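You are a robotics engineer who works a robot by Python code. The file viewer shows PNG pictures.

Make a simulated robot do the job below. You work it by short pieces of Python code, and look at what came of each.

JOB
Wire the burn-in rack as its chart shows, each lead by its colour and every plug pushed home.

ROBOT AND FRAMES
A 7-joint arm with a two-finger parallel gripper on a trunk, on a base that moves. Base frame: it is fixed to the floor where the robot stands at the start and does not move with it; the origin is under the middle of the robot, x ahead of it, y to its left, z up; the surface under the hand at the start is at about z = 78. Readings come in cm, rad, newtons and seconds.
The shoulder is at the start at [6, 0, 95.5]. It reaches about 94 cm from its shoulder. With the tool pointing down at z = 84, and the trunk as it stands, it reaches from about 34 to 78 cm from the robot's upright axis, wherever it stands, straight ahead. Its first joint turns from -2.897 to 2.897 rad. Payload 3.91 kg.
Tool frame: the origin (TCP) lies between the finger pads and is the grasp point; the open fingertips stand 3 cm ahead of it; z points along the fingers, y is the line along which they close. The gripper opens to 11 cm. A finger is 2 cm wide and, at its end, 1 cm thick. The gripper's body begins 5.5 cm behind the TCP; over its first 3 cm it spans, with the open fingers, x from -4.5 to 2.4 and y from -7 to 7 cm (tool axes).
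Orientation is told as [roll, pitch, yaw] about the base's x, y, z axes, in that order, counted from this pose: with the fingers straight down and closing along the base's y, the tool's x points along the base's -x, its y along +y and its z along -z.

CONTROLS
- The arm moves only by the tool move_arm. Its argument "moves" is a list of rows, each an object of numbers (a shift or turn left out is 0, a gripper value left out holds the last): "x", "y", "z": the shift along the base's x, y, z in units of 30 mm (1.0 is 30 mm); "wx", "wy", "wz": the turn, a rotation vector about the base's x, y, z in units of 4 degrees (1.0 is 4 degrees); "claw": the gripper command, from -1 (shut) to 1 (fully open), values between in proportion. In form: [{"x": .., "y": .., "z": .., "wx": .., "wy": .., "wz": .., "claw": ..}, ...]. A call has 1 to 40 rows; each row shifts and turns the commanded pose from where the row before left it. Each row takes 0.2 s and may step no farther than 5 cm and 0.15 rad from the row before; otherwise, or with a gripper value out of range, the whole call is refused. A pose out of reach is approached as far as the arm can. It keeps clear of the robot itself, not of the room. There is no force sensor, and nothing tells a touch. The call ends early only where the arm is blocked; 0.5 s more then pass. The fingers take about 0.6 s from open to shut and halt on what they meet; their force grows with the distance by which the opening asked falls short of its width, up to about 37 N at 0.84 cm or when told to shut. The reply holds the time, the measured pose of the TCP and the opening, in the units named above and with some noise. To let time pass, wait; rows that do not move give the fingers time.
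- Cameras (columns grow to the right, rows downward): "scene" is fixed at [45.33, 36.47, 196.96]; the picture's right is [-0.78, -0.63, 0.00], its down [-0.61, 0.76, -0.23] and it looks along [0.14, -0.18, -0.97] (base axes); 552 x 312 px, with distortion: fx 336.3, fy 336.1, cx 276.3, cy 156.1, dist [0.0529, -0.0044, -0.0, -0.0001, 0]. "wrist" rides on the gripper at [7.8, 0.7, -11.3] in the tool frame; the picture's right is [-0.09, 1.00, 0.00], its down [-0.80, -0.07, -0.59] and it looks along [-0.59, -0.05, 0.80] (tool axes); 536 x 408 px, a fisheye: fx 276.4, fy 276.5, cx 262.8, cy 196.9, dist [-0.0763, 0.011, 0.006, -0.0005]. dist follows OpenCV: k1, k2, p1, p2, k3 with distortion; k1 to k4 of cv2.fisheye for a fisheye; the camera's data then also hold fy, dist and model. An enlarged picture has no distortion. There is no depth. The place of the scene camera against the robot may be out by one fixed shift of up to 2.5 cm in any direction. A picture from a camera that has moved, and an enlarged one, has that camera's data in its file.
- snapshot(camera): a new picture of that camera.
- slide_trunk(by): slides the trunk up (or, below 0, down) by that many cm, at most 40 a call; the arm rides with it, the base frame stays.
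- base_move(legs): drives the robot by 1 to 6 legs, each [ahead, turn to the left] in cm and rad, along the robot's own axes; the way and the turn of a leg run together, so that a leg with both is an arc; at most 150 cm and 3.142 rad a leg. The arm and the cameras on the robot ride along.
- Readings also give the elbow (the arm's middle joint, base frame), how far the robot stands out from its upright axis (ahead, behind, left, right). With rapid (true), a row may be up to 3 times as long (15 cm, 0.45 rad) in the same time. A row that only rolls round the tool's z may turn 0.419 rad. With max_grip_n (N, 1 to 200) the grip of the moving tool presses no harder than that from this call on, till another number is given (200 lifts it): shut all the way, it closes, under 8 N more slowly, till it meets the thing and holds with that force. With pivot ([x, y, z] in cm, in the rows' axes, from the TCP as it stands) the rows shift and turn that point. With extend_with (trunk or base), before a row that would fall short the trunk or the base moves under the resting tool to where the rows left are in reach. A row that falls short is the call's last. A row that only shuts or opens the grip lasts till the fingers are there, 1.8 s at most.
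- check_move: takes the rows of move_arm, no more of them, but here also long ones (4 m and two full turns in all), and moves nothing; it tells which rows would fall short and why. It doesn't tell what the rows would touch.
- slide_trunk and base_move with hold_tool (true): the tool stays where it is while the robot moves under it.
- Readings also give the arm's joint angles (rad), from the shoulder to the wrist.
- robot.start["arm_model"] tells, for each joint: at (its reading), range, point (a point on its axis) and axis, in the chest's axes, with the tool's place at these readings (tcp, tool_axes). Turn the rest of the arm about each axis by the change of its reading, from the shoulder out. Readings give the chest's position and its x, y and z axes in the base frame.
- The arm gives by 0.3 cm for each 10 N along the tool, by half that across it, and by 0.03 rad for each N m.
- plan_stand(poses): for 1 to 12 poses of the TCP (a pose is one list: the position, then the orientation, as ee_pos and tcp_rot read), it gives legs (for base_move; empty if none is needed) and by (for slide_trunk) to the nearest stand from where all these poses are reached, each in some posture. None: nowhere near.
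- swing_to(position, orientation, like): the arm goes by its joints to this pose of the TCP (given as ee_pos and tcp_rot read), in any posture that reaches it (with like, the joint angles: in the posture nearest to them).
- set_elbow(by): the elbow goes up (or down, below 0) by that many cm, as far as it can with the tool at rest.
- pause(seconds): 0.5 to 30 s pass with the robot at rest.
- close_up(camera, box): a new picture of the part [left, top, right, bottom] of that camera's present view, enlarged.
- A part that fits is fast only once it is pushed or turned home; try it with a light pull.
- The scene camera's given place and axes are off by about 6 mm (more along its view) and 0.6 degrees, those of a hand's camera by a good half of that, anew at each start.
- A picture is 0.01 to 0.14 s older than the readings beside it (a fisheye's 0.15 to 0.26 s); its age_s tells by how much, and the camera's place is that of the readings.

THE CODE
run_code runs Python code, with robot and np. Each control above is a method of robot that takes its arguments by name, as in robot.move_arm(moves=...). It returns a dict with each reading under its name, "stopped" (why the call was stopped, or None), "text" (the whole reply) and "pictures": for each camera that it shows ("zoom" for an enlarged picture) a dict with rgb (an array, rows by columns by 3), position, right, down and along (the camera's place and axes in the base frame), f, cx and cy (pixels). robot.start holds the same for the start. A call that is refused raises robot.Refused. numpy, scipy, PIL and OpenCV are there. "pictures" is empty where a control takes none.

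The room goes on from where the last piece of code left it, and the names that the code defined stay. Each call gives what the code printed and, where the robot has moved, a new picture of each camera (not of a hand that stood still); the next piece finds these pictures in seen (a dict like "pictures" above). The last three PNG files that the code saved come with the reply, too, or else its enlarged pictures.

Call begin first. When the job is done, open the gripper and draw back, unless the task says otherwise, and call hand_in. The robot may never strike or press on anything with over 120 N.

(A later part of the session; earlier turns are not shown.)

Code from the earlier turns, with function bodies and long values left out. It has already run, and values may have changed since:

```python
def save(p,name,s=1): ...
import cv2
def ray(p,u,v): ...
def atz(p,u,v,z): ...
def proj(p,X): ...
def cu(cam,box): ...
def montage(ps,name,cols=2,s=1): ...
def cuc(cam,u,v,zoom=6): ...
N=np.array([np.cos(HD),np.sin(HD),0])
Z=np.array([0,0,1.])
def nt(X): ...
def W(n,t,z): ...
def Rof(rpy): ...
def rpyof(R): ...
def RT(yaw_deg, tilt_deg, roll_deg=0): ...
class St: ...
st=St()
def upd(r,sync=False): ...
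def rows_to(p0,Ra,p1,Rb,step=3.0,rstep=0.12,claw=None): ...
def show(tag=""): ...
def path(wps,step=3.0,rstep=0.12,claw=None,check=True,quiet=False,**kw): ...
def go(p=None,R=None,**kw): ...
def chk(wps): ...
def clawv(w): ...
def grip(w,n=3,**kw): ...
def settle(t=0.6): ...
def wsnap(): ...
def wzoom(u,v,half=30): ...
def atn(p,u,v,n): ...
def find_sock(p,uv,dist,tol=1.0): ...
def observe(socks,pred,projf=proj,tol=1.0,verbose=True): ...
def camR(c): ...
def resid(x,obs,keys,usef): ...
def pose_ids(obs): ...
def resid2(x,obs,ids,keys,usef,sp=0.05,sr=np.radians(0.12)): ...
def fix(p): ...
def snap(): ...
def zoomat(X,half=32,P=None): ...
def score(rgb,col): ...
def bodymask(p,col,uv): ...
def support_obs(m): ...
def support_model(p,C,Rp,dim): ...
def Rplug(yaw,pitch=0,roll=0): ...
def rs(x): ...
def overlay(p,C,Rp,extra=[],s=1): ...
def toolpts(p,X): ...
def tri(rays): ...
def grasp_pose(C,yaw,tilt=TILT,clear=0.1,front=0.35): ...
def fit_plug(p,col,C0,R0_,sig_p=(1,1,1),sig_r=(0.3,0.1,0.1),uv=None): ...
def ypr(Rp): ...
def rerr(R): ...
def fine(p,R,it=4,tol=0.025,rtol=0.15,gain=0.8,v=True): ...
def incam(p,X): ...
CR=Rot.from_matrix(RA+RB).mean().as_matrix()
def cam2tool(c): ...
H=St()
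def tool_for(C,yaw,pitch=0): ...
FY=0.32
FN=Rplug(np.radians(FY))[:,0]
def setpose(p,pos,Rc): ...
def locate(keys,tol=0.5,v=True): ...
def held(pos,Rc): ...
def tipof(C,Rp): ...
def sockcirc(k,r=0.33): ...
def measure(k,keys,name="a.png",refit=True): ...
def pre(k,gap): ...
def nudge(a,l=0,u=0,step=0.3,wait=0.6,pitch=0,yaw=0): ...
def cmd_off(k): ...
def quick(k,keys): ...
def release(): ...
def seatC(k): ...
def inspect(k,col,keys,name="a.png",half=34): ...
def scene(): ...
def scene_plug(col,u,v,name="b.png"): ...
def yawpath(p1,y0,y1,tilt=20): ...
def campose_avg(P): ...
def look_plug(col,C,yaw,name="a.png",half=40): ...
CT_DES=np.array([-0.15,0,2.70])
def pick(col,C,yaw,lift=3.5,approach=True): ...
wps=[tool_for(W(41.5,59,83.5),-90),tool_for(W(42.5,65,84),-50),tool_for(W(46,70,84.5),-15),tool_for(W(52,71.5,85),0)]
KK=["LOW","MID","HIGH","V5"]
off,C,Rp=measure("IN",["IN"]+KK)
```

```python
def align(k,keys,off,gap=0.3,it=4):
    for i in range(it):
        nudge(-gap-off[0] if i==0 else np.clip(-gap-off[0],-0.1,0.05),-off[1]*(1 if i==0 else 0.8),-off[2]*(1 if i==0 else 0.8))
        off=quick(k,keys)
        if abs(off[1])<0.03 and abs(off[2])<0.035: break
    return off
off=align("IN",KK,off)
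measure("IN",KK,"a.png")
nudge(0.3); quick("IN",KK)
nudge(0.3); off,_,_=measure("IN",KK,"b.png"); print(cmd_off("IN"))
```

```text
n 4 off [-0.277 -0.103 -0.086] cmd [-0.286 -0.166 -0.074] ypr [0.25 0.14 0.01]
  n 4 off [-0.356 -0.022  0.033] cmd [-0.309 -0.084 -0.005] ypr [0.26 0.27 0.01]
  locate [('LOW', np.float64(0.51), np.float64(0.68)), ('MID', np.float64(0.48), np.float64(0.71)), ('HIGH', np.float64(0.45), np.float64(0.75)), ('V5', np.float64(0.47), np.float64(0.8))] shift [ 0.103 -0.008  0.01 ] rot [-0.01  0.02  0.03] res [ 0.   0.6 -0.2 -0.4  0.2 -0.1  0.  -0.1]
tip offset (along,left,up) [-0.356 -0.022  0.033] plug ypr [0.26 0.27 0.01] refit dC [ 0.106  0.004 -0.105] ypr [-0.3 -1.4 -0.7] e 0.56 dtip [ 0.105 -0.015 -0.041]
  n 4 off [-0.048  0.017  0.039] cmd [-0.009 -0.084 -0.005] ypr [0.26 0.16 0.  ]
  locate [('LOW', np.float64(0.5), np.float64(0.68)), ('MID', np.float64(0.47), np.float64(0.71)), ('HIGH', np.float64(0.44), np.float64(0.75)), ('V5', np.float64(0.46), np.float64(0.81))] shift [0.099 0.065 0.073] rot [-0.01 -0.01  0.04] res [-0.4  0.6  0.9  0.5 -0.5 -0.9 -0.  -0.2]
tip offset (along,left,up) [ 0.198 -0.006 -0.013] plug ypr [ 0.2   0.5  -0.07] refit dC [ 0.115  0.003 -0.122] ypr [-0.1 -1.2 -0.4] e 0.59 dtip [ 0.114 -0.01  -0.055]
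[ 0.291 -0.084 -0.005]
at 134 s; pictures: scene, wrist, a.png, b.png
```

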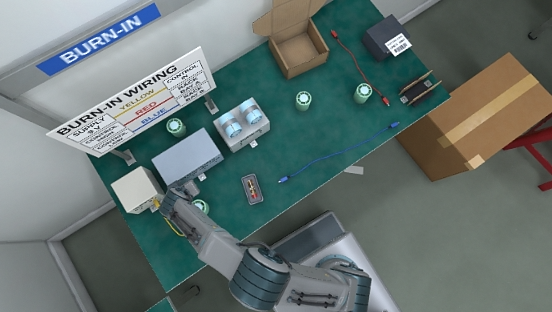

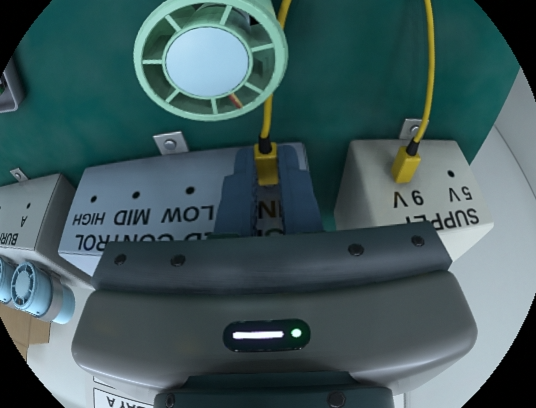

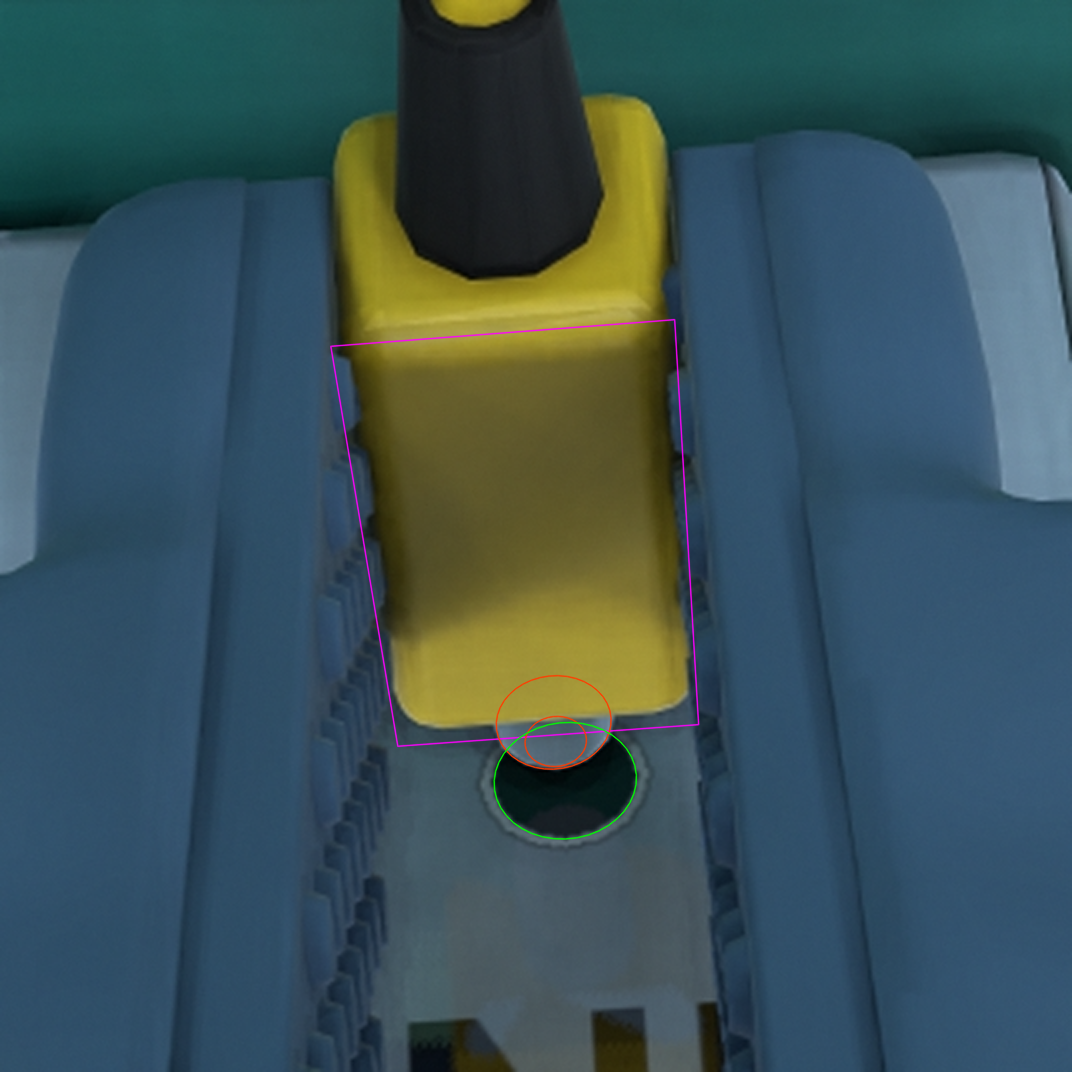

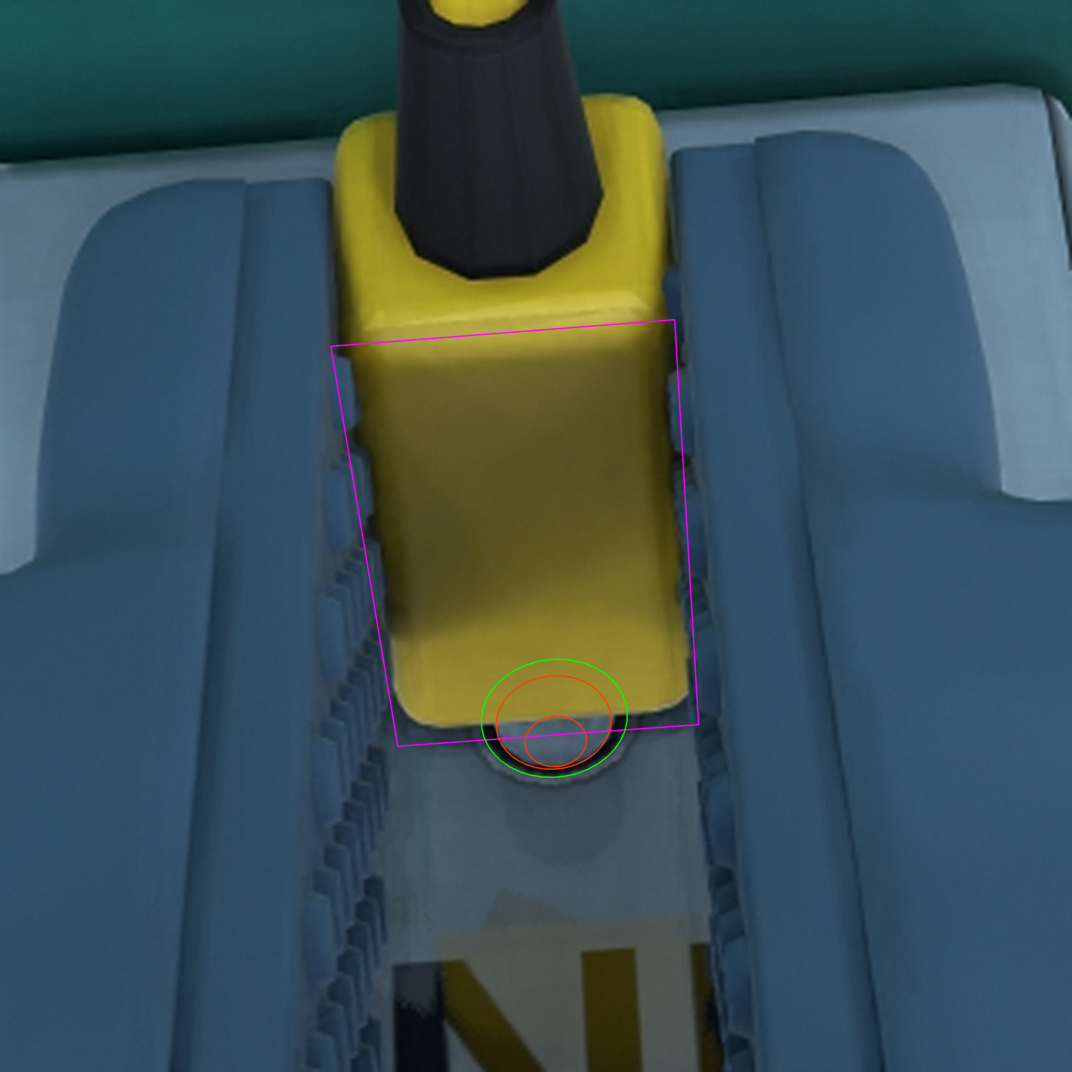

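```python
def push_home(k,keys,off,maxlag=0.85):
    last=off[0]; turned=0
    for i in range(10):
        lag=cmd_off(k)[0]-last
        if lag>maxlag: print("lag limit"); break
        pt=-0.25 if turned>-0.5 else 0; turned+=pt
        nudge(0.22,0,-0.02 if pt else 0,pitch=pt); off=quick(k,keys)
        if off[0]>0.78 and off[0]-last<0.025 and cmd_off(k)[0]-off[0]>0.5: print("bottomed"); break
        last=off[0]
    H.turned=turned
    return off
def pull_test(k,keys,off):
    home=off[0]
    nudge(home+0.05-cmd_off(k)[0],pitch=-H.turned); quick(k,keys)
    nudge(-0.25); o=quick(k,keys); print("pull moved",round(home-o[0],3))
    nudge(0.55); quick(k,keys); nudge(-0.3); o=quick(k,keys); return o
off=push_home("IN",KK,off)
measure("IN",KK,"a.png")
if off[0]>0.8: off=pull_test("IN",KK,off)
```

```text
n 4 off [ 0.367 -0.009 -0.016] cmd [ 0.51  -0.084 -0.022] ypr [ 0.09  0.18 -0.06]
  n 4 off [ 0.458 -0.01  -0.016] cmd [ 0.73  -0.084 -0.039] ypr [ 0.17  0.44 -0.05]
  n 4 off [ 0.571 -0.011 -0.018] cmd [ 0.95  -0.084 -0.039] ypr [ 0.16  0.53 -0.11]
  n 4 off [ 0.924 -0.013 -0.018] cmd [ 1.17  -0.084 -0.039] ypr [ 0.12  0.34 -0.1 ]
  n 4 off [ 0.98  -0.009 -0.019] cmd [ 1.39  -0.084 -0.039] ypr [ 0.12  0.5  -0.21]
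  n 4 off [ 0.979 -0.01  -0.024] cmd [ 1.61  -0.084 -0.039] ypr [ 0.14  0.75 -0.24]
bottomed
  locate [('LOW', np.float64(0.49), np.float64(0.68)), ('MID', np.float64(0.46), np.float64(0.71)), ('HIGH', np.float64(0.43), np.float64(0.76)), ('V5', np.float64(0.45), np.float64(0.81))] shift [-0.022  0.07   0.12 ] rot [-0.01  0.02  0.02] res [-0.2  0.6  0.4  0.5 -0.2 -0.8  0.  -0.2]
tip offset (along,left,up) [ 0.979 -0.01  -0.023] plug ypr [ 0.15  0.75 -0.23] refit dC [ 0.118  0.    -0.129] ypr [-0.1 -0.6 -0.6] e 0.62 dtip [ 0.118 -0.01  -0.076]
  n 4 off [ 0.98  -0.011 -0.019] cmd [ 1.029 -0.084 -0.045] ypr [ 0.16  0.44 -0.12]
  n 4 off [ 0.98  -0.013 -0.014] cmd [ 0.779 -0.084 -0.045] ypr [ 0.18  0.09 -0.02]
pull moved -0.001
  n 4 off [ 0.98  -0.015 -0.025] cmd [ 1.329 -0.084 -0.045] ypr [ 0.27  0.89 -0.15]
  n 4 off [ 0.98  -0.015 -0.018] cmd [ 1.029 -0.084 -0.045] ypr [ 0.16  0.48 -0.12]
at 145 s; pictures: scene, wrist, a.png
```

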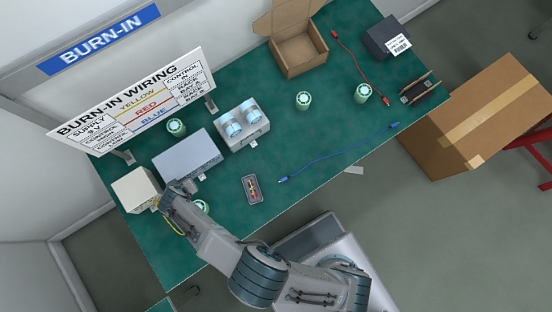

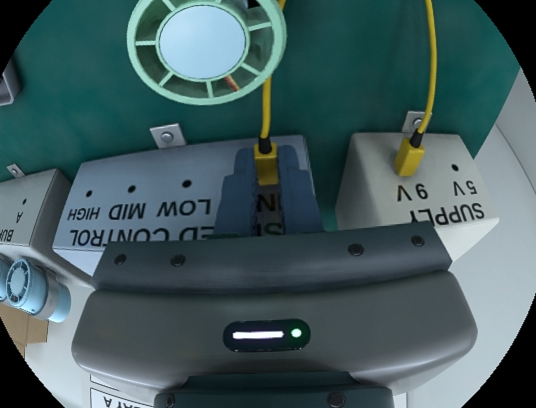

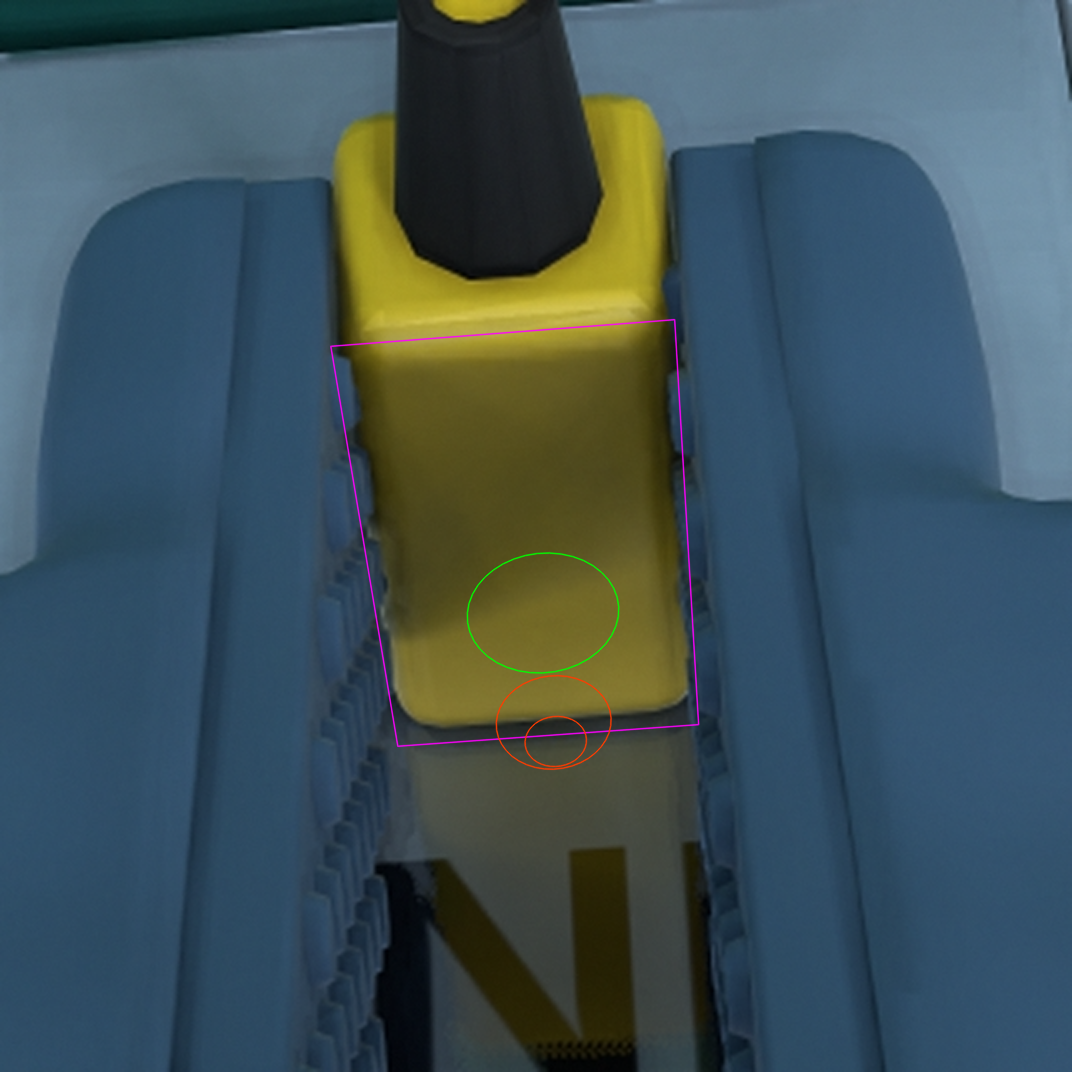

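```python
release()
z=inspect("IN","y",KK)
C,a=scene_plug("r",386,101)
save(cu("scene",[320,15,450,125]),"c.png",2)
yaw=a if abs(a)>90 else (a+360)%360-180
print(yaw)
for yy in ([yaw,yaw-360] if yaw>0 else [yaw,yaw+360]):
    gp,gR=grasp_pose(C,yy)
    wps=[(st.cp+[0,0,10],None),(W(50,20,102),None)]
    n=6; wps+=[(W(50,20,102)+(gp+[0,0,18]-W(50,20,102))*(i+1)/n,RT(yy*(i+1)/n,20)) for i in range(n)]+[(gp,gR),(gp+[0,0,25],gR),(gp+[0,0,46],gR)]
    print(yy); chk(wps)
```

```text
grip t 146.3 ntz [62.484 66.274 84.77 ] err [-0.07   0.226  0.143] roll/tilt/yaw [-0.3 20.2 -0. ] rerr [-0.1  -0.19 -0.08] w 2.77 q [-0.81  0.61 -0.3   1.73 -0.01  0.52  0.53] 
 t 148.8 ntz [60.948 66.338 92.7  ] err [-0.106  0.298  0.073] roll/tilt/yaw [-0.3 20.2 -0. ] rerr [-0.11 -0.25 -0.08] w 2.77 q [-0.85  0.47 -0.33  1.7  -0.04  0.69  0.55] 
  locate [('LOW', np.float64(0.42), np.float64(0.67)), ('MID', np.float64(0.41), np.float64(0.68)), ('HIGH', np.float64(0.39), np.float64(0.71)), ('V5', np.float64(0.4), np.float64(0.75))] shift [0.052 0.075 0.02 ] rot [-0.01  0.02  0.02] res [-0.8 -0.9  1.2  0.9 -0.5 -0.2  0.1  0.2]
IN fit minus seated (along,left,up) [ 0.066 -0.002 -0.059] [-0.1  0.7 -0.8] 0.19
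scene plug [ 50.714 -13.092  78.75 ] axis 176.7 or -3.3
176.70629356888696
176.70629356888696
would fall short: row 7, 8, 9, 10, 11 (row 7: joint 6, 7 at its end (1 is at the shoulder); short by 2.4 cm and 0.209 rad; no clear posture reaches the last pose from here; it does with the base 30.0 cm ahead and 0.0 to the left and the trunk moved by 15.0; with extend_with the robot looks for a place from which the rows are in reach)
-183.29370643111304
would fall short: row 8, 9, 10, 11 (row 8: joint 6 at its end (1 is at the shoulder); short by 2.2 cm and 0.209 rad; no clear posture reaches the last pose from here; it does with the base 30.0 cm ahead and 0.0 to the left and the trunk moved by 15.0; with extend_with the robot looks for a place from which the rows are in reach)
at 149 s; pictures: scene, wrist, a.png, b.png, c.png
```

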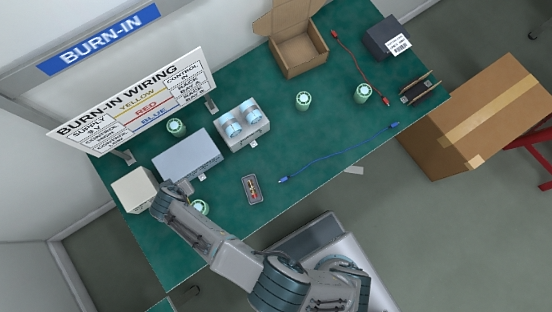

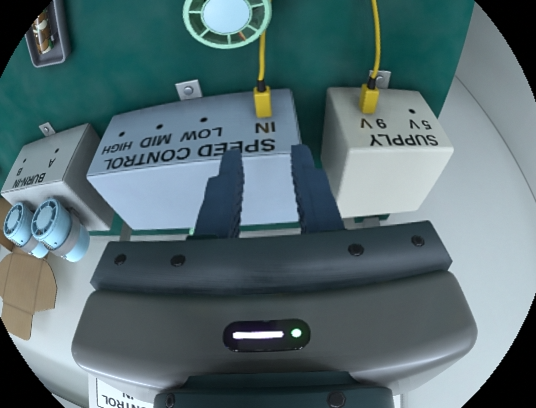

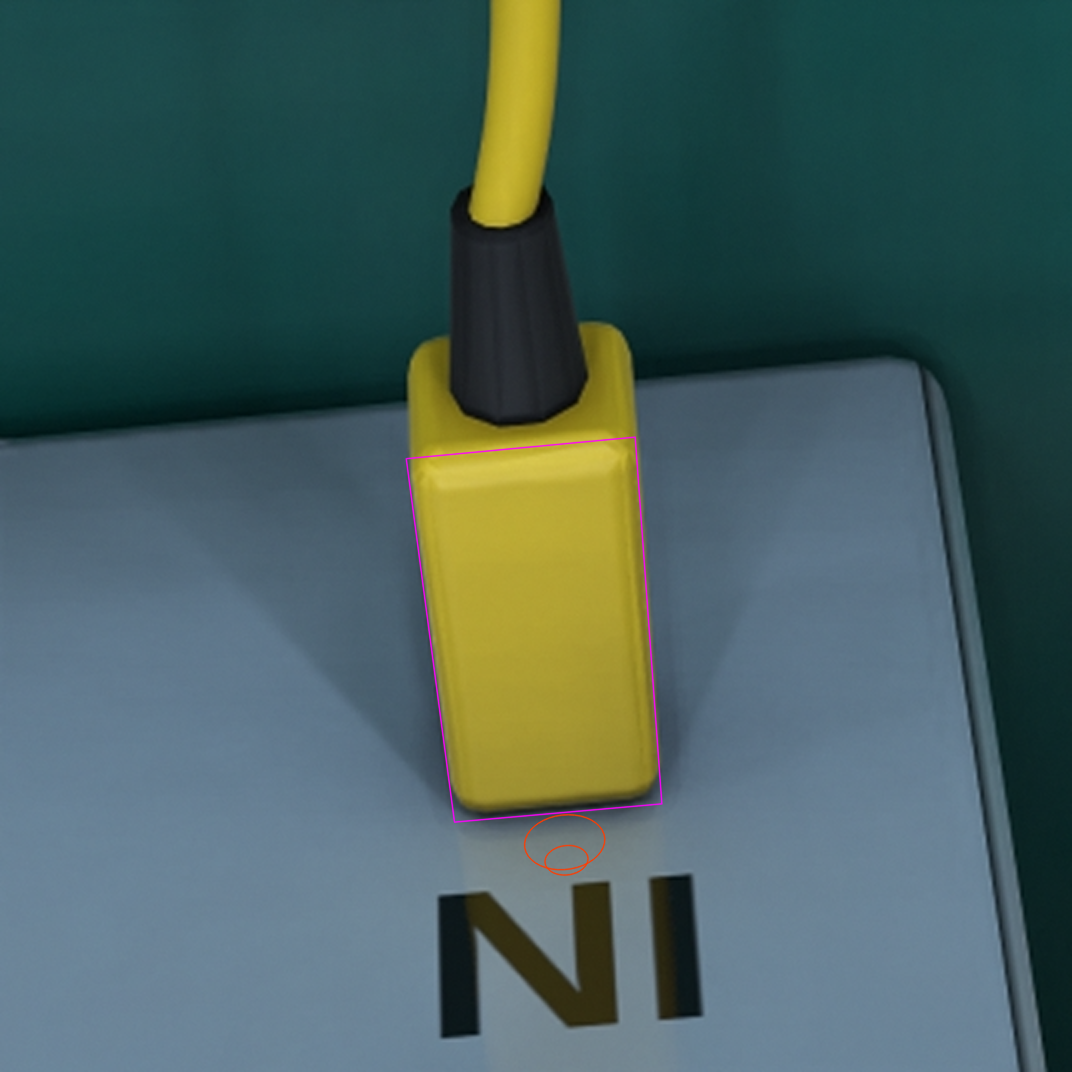

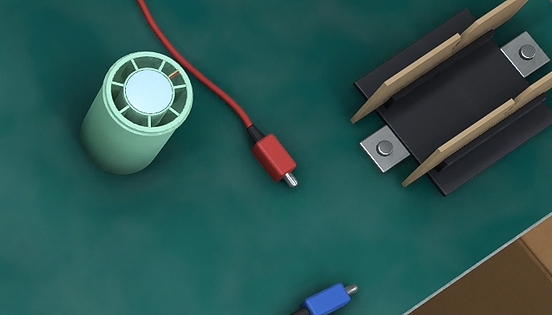

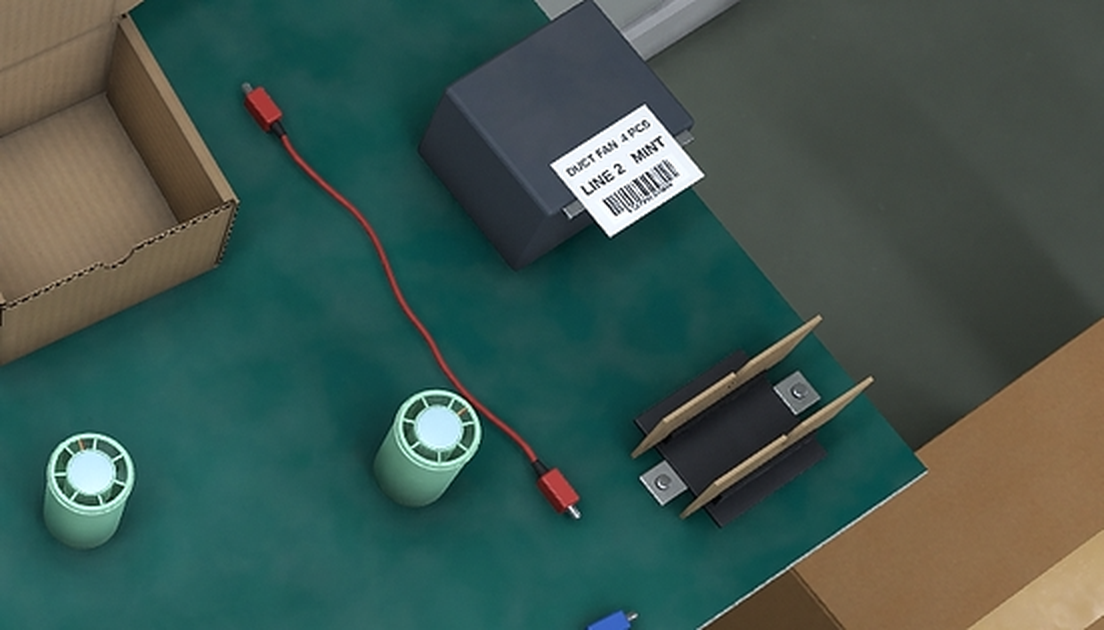

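```python
CR_=C.copy()
gp,gR=grasp_pose(C,-3.3,tilt=10); gp=C-gR@np.array([0,0,2.6])
wps=[(st.cp-FN*6+[0,0,10],None),(W(50,20,102),RT(0,10)),(gp+[0,0,16],gR)]
chk(wps+[(gp,gR),(gp+[0,0,25],gR),(gp+[0,0,46],gR),(W(54,20,127),gR)])
path(wps,step=3.5); settle(0.7)
P=snap(); Pa=P
z=zoomat(W(50,-17,80),90,P); za_=z; save(z,"a.png",2)
```

```text
would fall short: row 6, 7 (row 6: the arm is stretched; short by 16.8 cm and 0.0 rad; another posture of the arm reaches the last pose; with extend_with the robot looks for a place from which the rows are in reach)
 t 155.3 ntz [ 50.109 -13.029  97.56 ] err [-0.154  0.038  0.249] roll/tilt/yaw [ 0.1  9.7 -3.3] rerr [ 0.22  0.26 -0.02] w 2.77 q [ 0.59  0.86 -0.71  0.96  0.68  1.41 -1.18]
at 156 s; pictures: scene, wrist, a.png
```

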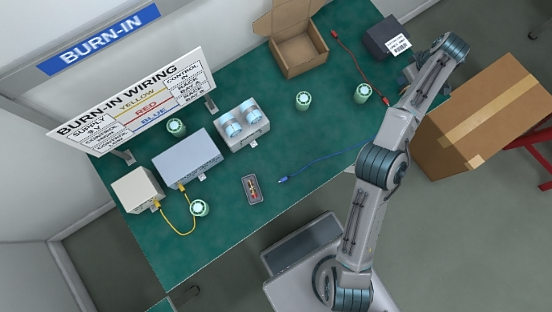

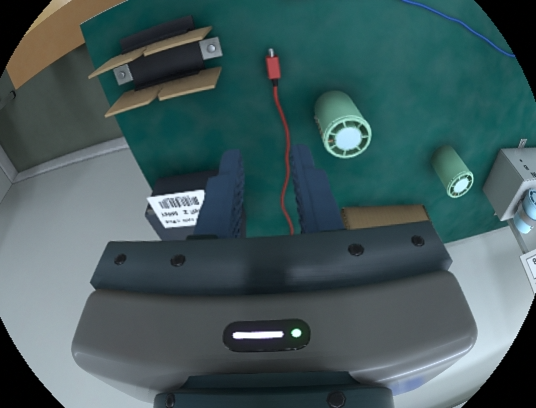

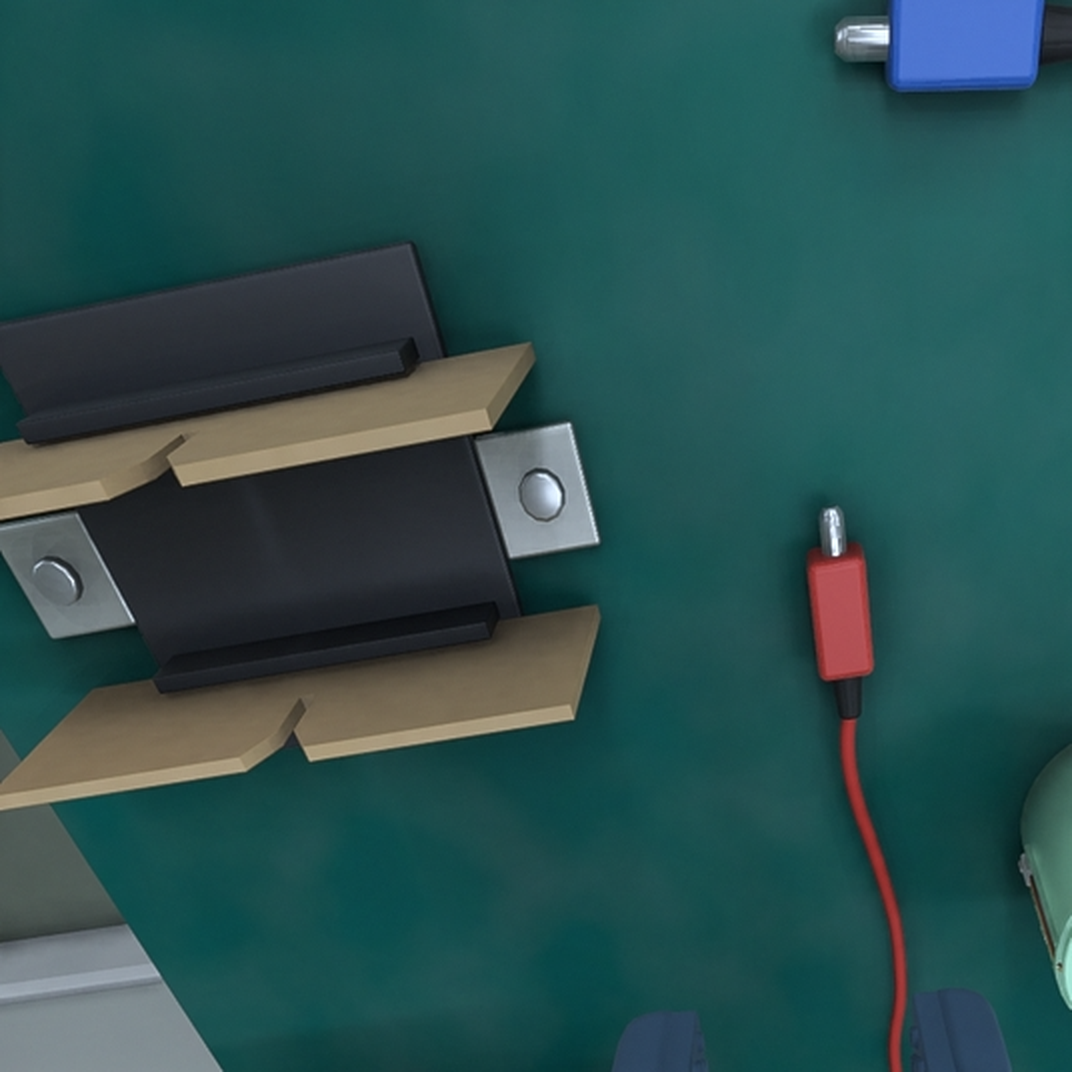

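```python
for b,t in [((533,347),(490,428)),((598,607),(575,718))]:
    B_=atz(za_,b[0]/2,b[1]/2,78.5); X,e=tri([ray(za_,t[0]/2,t[1]/2),(B_,Z)]); print(nt(B_),nt(X),e)
X,e=tri([ray(Pa,349,138),ray(scene(),365,90)]); print("fan3",nt(X),e)
C,yaw,z,_=look_plug("r",CR_,176.7,half=34)
```

```text
[ 44.692 -17.411  78.5  ] [ 44.738 -17.373  84.538] [np.float64(0.05927078640592557), np.float64(0.059270786405947566)]
[ 49.685 -17.394  78.5  ] [ 49.715 -17.341  84.447] [np.float64(0.06129382505022954), np.float64(0.061293825050222475)]
fan3 [56.299 -5.451 86.001] [np.float64(0.2439646089152235), np.float64(0.24396460891520386)]
plug fit [ 50.533 -11.825  78.411] on-plane [ 50.412 -11.828  78.76 ] ypr [179.2  -0.6   0.4] e 0.3
at 156 s; pictures: a.png
```

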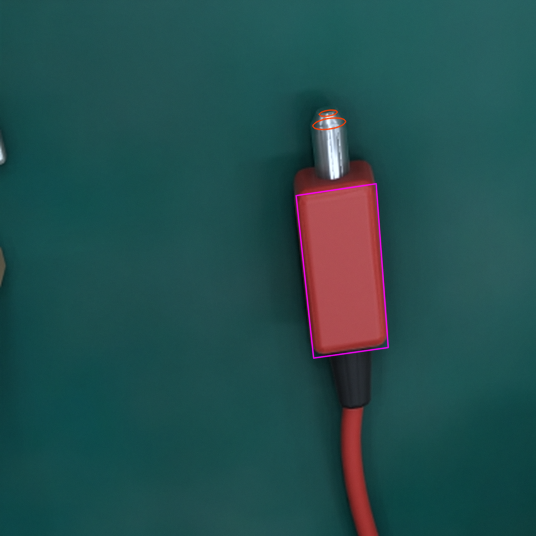

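```python
gR=RT(-0.8,8); gp=C-gR@np.array([0,0,2.62])
print(nt(gp))
go(gp+[0,0,3],gR,step=2); settle(0.6)
C,yaw,z,_=look_plug("r",C,179.2,half=36)
gp=C-gR@np.array([0,0,2.62])
go(gp+[0,0,0.1],gR,step=0.6); settle(0.6)
C2,yaw,z,_=look_plug("r",C,179.2,half=40); print("in tool",cam2tool(incam(z,C2)))
```

```text
[ 50.047 -11.823  81.355]
 t 157.8 ntz [ 50.002 -11.755  84.7  ] err [-0.046  0.068  0.345] roll/tilt/yaw [-0.2  7.7 -0.8] rerr [-0.14  0.32  0.01] w 2.77 q [ 0.54  0.94 -0.67  1.2   0.72  1.14 -1.32] 
plug fit [ 50.513 -11.847  78.514] on-plane [ 50.363 -11.839  78.76 ] ypr [179.6   4.    0.3] e 0.24
 t 159.7 ntz [ 49.926 -11.746  81.67 ] err [-0.072  0.088  0.215] roll/tilt/yaw [-0.2  7.7 -0.8] rerr [-0.14  0.32  0.01] w 2.77 q [ 0.55  0.98 -0.65  1.23  0.73  1.08 -1.34] 
plug fit [ 50.575 -11.818  78.582] on-plane [ 50.441 -11.811  78.76 ] ypr [179.7   3.2   0.3] e 0.31
in tool [-0.114  0.031  2.907]
at 160 s; pictures: scene, wrist, a.png
```

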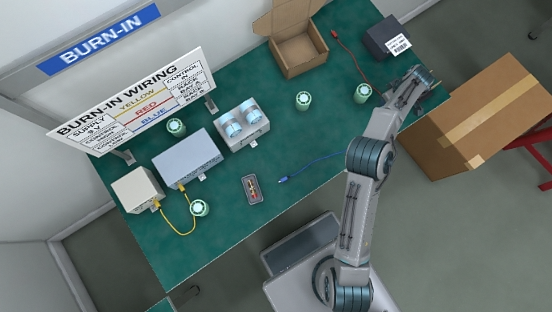

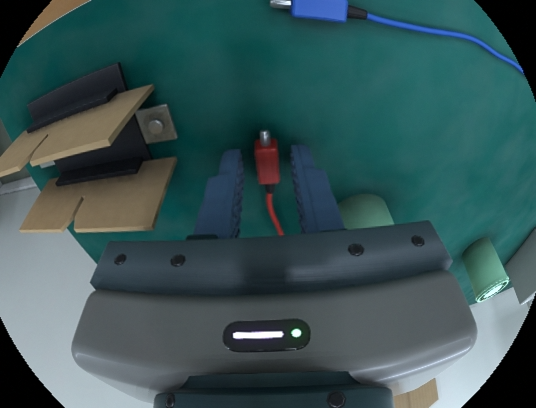

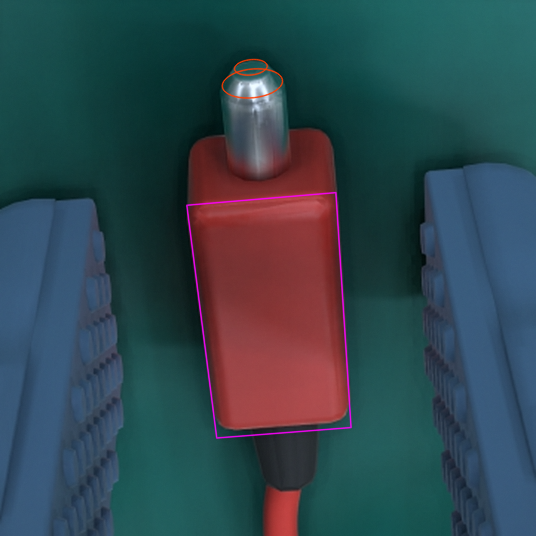

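```python
go(st.cp+[0,0,-0.2],None,step=0.3,quiet=True); grip(1.8,2); grip(0,4)
go(W(53,-12.3,96),None,step=1.5); settle(0.5)
r=robot.slide_trunk(by=10); upd(r); st.cp=st.cp+[0,0,10]; show(); print(r["text"])
```

```text
grip t 161.7 ntz [ 49.981 -11.824  81.49 ] err [-0.017  0.01   0.235] roll/tilt/yaw [-0.2  7.7 -0.8] rerr [-0.14  0.32  0.01] w 1.8 q [ 0.55  0.98 -0.65  1.23  0.73  1.08 -1.34] 
grip t 162.9 ntz [ 49.993 -11.83   81.47 ] err [-0.005  0.004  0.215] roll/tilt/yaw [-0.2  7.7 -0.8] rerr [-0.14  0.32  0.01] w 1.2 q [ 0.55  0.98 -0.65  1.23  0.73  1.08 -1.34] 
 t 165.6 ntz [ 53.061 -12.356  96.24 ] err [ 0.061 -0.056  0.24 ] roll/tilt/yaw [-0.2  7.7 -0.8] rerr [-0.14  0.32  0.01] w 1.2 q [ 0.58  0.92 -0.69  0.87  0.65  1.43 -1.15] 
 t 167.9 ntz [ 52.876 -12.162 106.17 ] err [-0.124  0.138  0.17 ] roll/tilt/yaw [-0.2  7.7 -0.8] rerr [-0.14  0.32  0.01] w 1.2 q [ 0.57  0.93 -0.72  0.88  0.68  1.43 -1.16] 
time_s: 167.9
ee_pos: [47.01, -27.09, 106.17]
tcp_rot: [-0.004, -0.135, -0.31]
gripper_width: 1.2
joint angles: [0.569, 0.927, -0.719, 0.878, 0.679, 1.433, -1.161]
elbow: [38.68, 8.51, 125.96]
trunk travel left (down, up): [-50.0, 11.0]
robot x, y, heading: [15.94, 37.45, -0.354]
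stands out: [55.8, 25.9, 25.8, 55.6]
chest position: [15.58, 37.52, 105.54]
chest axes: [[0.9376, -0.3476, -0.0001], [0.3476, 0.9376, 0.0001], [0.0001, -0.0002, 1.0]]
at 168 s; pictures: scene, wrist
```

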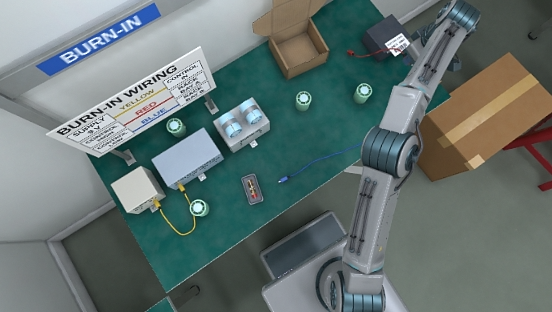

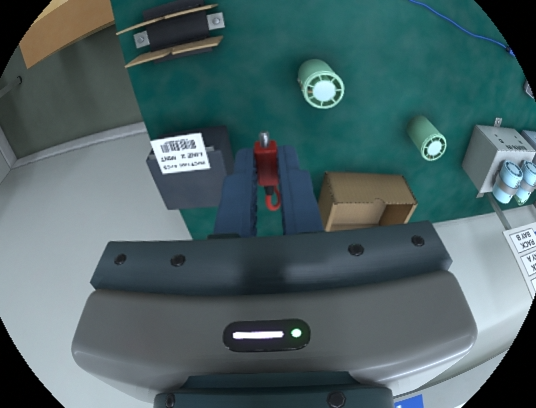

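```python
r=robot.slide_trunk(by=10.5); upd(r); st.cp=st.cp+[0,0,10.5]; show()
chk([(W(50,-12,125),None),(W(50,0,126),None),(W(50,18,126),None)])
settle(1.5)
save(cu("scene",[320,0,480,110]),"a.png",2)
```

```text
t 170.0 ntz [ 53.06  -12.284 116.73 ] err [0.06  0.016 0.23 ] roll/tilt/yaw [-0.2  7.7 -0.8] rerr [-0.14  0.32  0.01] w 1.2 q [ 0.57  0.92 -0.72  0.88  0.68  1.43 -1.16] 
every row is in reach
at 172 s; pictures: scene, wrist, a.png
```

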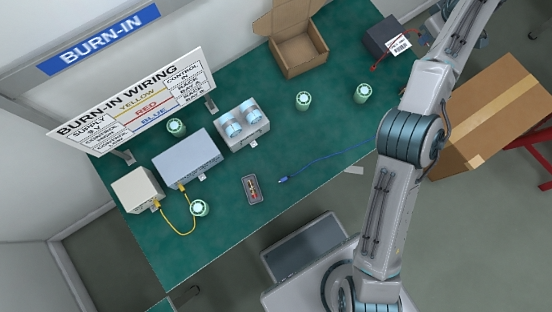

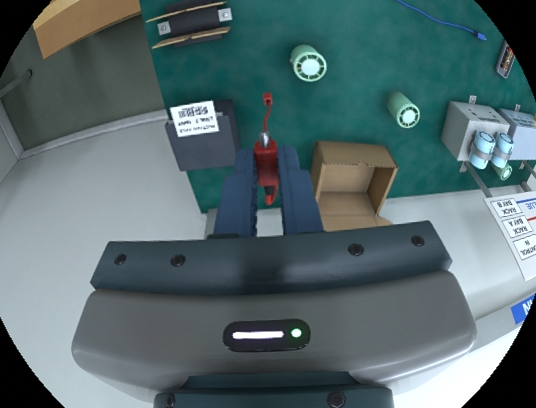

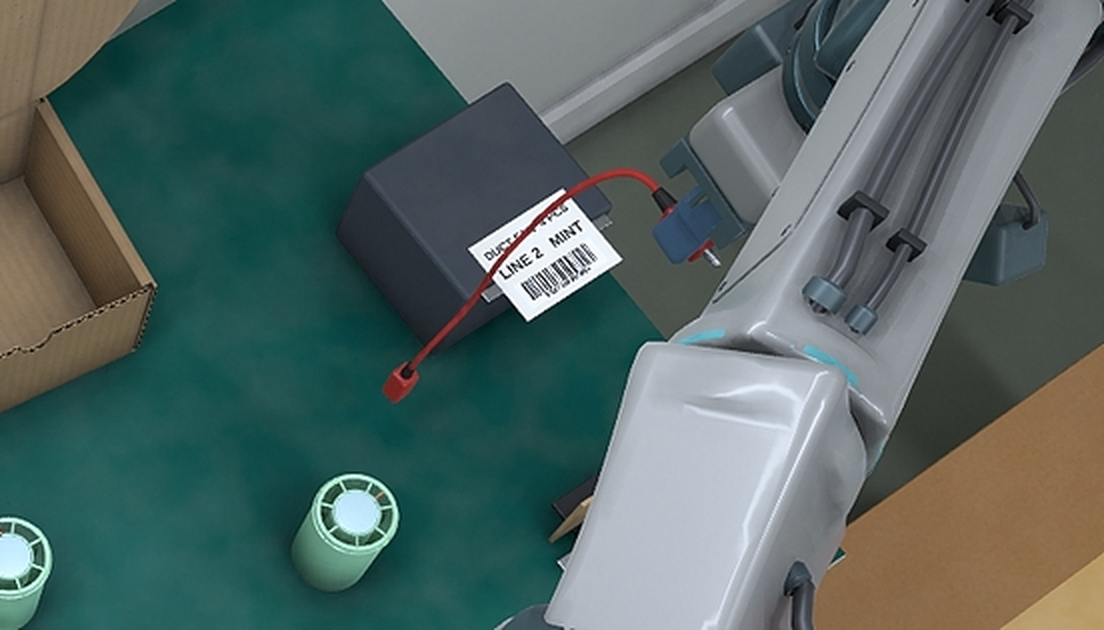

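```python
zz=cu("scene",[320,0,480,110])
X,e=tri([ray(zz,200,194),ray(snap(),268,97)]); print("hanging plug",nt(X),e,"tcp",nt(st.p))
go(W(50,-12,125),None,step=1.2); settle(0.5)
path([(W(49,0,126),None),(W(48,18,126),None)],step=1.5); settle(2)
```

```text
hanging plug [ 61.435 -12.492  86.274] [np.float64(0.1638780932402028), np.float64(0.16387809324019953)] tcp [ 53.041 -12.289 116.76 ]
 t 176.1 ntz [ 50.011 -11.992 125.33 ] err [0.011 0.008 0.33 ] roll/tilt/yaw [-0.2  7.7 -0.8] rerr [-0.14  0.32  0.01] w 1.2 q [ 0.62  0.84 -0.72  0.78  0.63  1.6  -1.14] 
 t 182.0 ntz [ 47.883  18.331 126.05 ] err [-0.117  0.331  0.05 ] roll/tilt/yaw [-0.2  7.7 -0.8] rerr [-0.14  0.32  0.01] w 1.2 q [-0.26  0.12 -0.82  1.8   0.17  1.15 -0.66]
at 184 s; pictures: scene, wrist, 556_zoom.png
```

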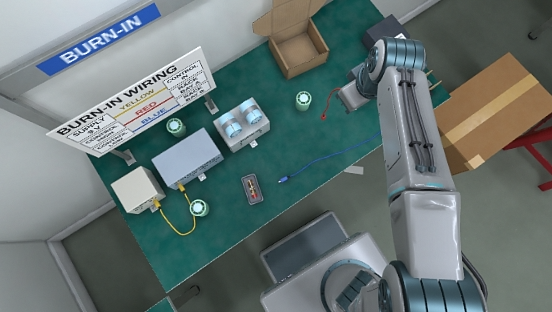

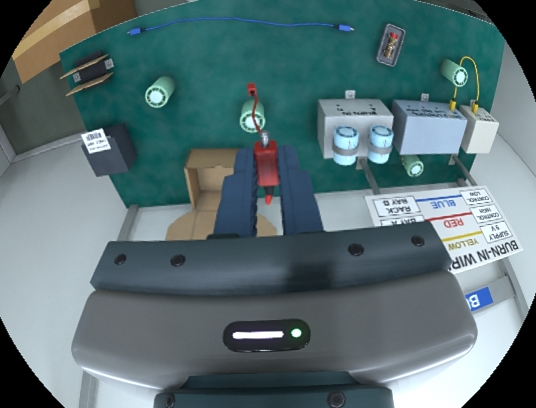

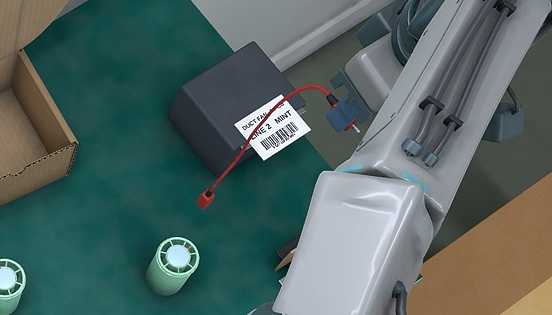

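```python
wps=yawpath(W(54,11.4,126),-0.8,-90,8)
chk(wps+[(W(54,11.4,112),None)])
path(wps,step=1.0,rstep=0.06); settle(2)
r=robot.slide_trunk(by=-13); upd(r); st.cp=st.cp+[0,0,-13]; settle(1.5); show()
save(cu("scene",[250,50,410,160]),"a.png",2)
```

```text
every row is in reach
 t 191.8 ntz [ 53.952  11.476 126.15 ] err [-0.048  0.076  0.15 ] roll/tilt/yaw [ -0.1   8.  -89.8] rerr [0.07 0.1  0.18] w 1.2 q [-0.26  0.54 -1.11  1.46  0.39  1.34  0.67] 
 t 197.9 ntz [ 53.925  11.53  113.29 ] err [-0.075  0.13   0.29 ] roll/tilt/yaw [ -0.1   7.9 -89.6] rerr [0.11 0.03 0.36] w 1.2 q [-0.26  0.54 -1.11  1.46  0.4   1.33  0.66]
at 198 s; pictures: scene, wrist, a.png
```

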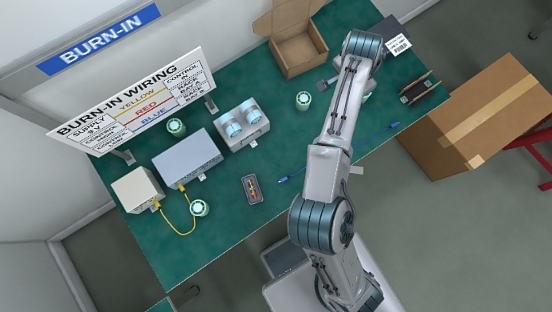

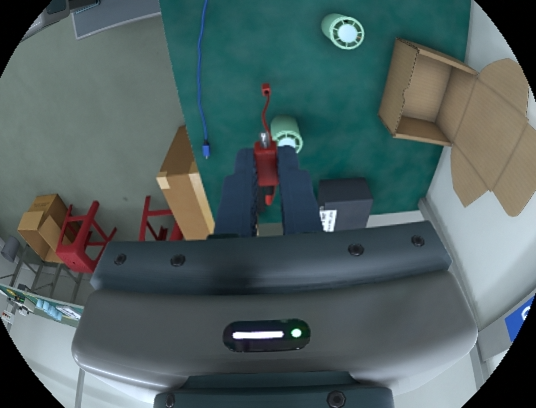

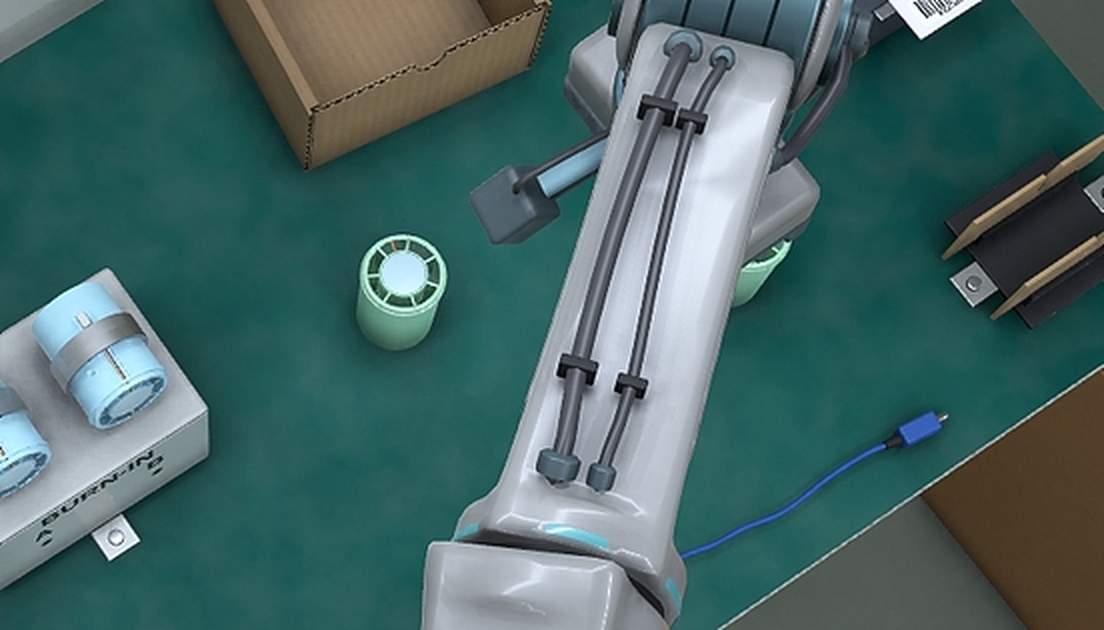

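```python
wps=[(W(54,12.5,110),None),(W(54,20,104),None),(W(54,29,94),None),(W(54,35,85),None),(W(54,35.5,83),None)]
chk(wps+[(W(54,35.5,81.3),None)])
path(wps,step=1.2); settle(0.7)
```

```text
every row is in reach
 t 205.5 ntz [54.018 35.682 83.31 ] err [0.018 0.182 0.31 ] roll/tilt/yaw [ -0.1   7.9 -89.6] rerr [0.11 0.03 0.36] w 1.2 q [-0.66  0.76 -0.8   2.06  0.7   0.61  0.91]
at 206 s; pictures: scene, wrist
```

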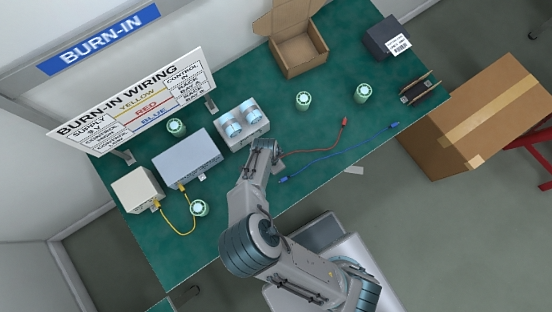

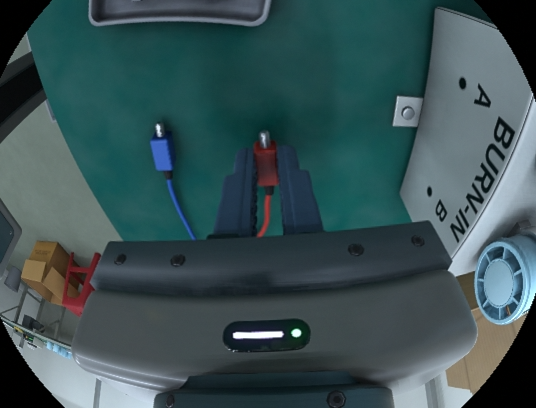

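```python
go(W(54,35.5,81.25),None,step=0.5); settle(0.5); grip(2.8,4)
go(W(52,35.5,103),None,step=2.5)
r=robot.slide_trunk(by=-7.5); upd(r); st.cp=st.cp+[0,0,-7.5]; show()
C=W(54,35.2,78.76); gp,gR=grasp_pose(C,90)
wps=yawpath(gp+[0,0,14]-N*2,-90,90,20)+[(gp+[0,0,4],gR)]
chk(wps+[(gp,gR)])
path(wps,step=2.5); settle(0.7)
C,yaw,z,_=look_plug("r",C,90)
```

```text
t 207.4 ntz [53.935 35.678 81.5  ] err [-0.065  0.178  0.25 ] roll/tilt/yaw [ -0.2   7.9 -89.5] rerr [0.14 0.14 0.46] w 1.2 q [-0.64  0.8  -0.78  2.06  0.76  0.58  0.88] 
grip t 209.0 ntz [53.942 35.691 81.51 ] err [-0.058  0.191  0.26 ] roll/tilt/yaw [  0.    7.9 -89.7] rerr [ 0.09 -0.03  0.26] w 2.77 q [-0.64  0.8  -0.78  2.06  0.76  0.58  0.88] 
 t 211.3 ntz [ 51.886  35.711 103.26 ] err [-0.114  0.211  0.26 ] roll/tilt/yaw [  0.    7.9 -89.7] rerr [ 0.09 -0.03  0.26] w 2.77 q [-1.04  0.43 -1.26  1.97  0.32  1.02  1.15] 
 t 212.7 ntz [51.869 35.663 95.81 ] err [-0.131  0.163  0.31 ] roll/tilt/yaw [  0.    7.9 -89.7] rerr [ 0.09 -0.03  0.26] w 2.77 q [-1.04  0.44 -1.27  1.97  0.33  1.03  1.14] 
every row is in reach
 t 220.2 ntz [53.763 34.465 85.76 ] err [-0.237  0.288  0.379] roll/tilt/yaw [-0.2 19.8 90.2] rerr [-0.23 -0.16  0.09] w 2.77 q [-0.31  0.52 -0.67  1.98  0.76  1.04 -2.44] 
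plug fit [53.957 35.323 78.62 ] on-plane [53.952 35.208 78.76 ] ypr [85.6  4.6 -0.5] e 0.33
at 221 s; pictures: scene, wrist, a.png
```

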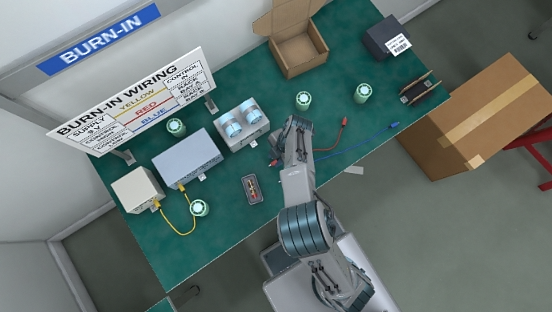

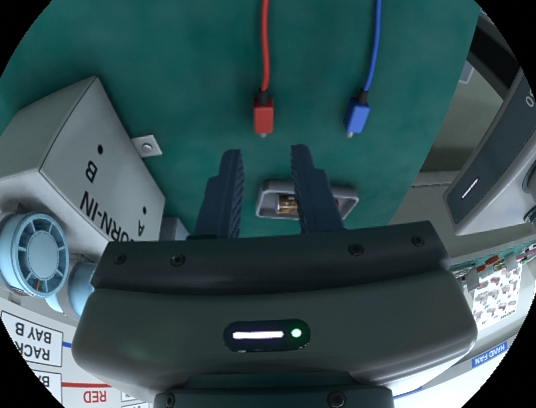

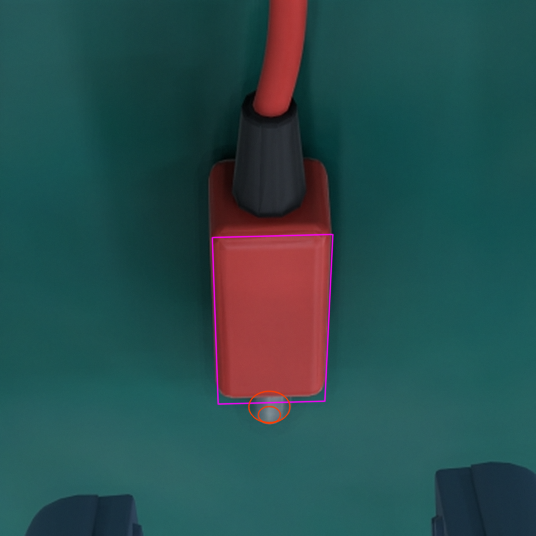

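```python
def maskview(z,col,C):
    m=bodymask(z,col,proj(z,C)[0]); cs,_=cv2.findContours(m,cv2.RETR_EXTERNAL,cv2.CHAIN_APPROX_NONE)
    im=z["rgb"].copy(); im[cs[0][:,0,1],cs[0][:,0,0]]=(255,255,255); return im
zr=z; im1=maskview(z,"r",C)
wps=yawpath(W(52,35,88),90,0,30); chk(wps); path(wps,step=2); settle(0.7)
C_,yaw_,z,(Cf,Rf)=look_plug("r",C,yaw,None,half=30)
montage([im1,maskview(z,"r",C),overlay(z,Cf,Rf)],"a.png",3)
```

```text
every row is in reach
 t 224.3 ntz [52.101 35.076 88.22 ] err [0.101 0.076 0.22 ] roll/tilt/yaw [ 0.  30.1 -0.1] rerr [-0.02 -0.08 -0.13] w 2.77 q [-0.63  0.19 -0.78  2.39  1.19  0.23 -1.28] 
plug fit [53.96  35.091 78.705] on-plane [53.908 35.092 78.76 ] ypr [85.7  5.4 -1.3] e 0.23
at 225 s; pictures: scene, wrist, a.png
```

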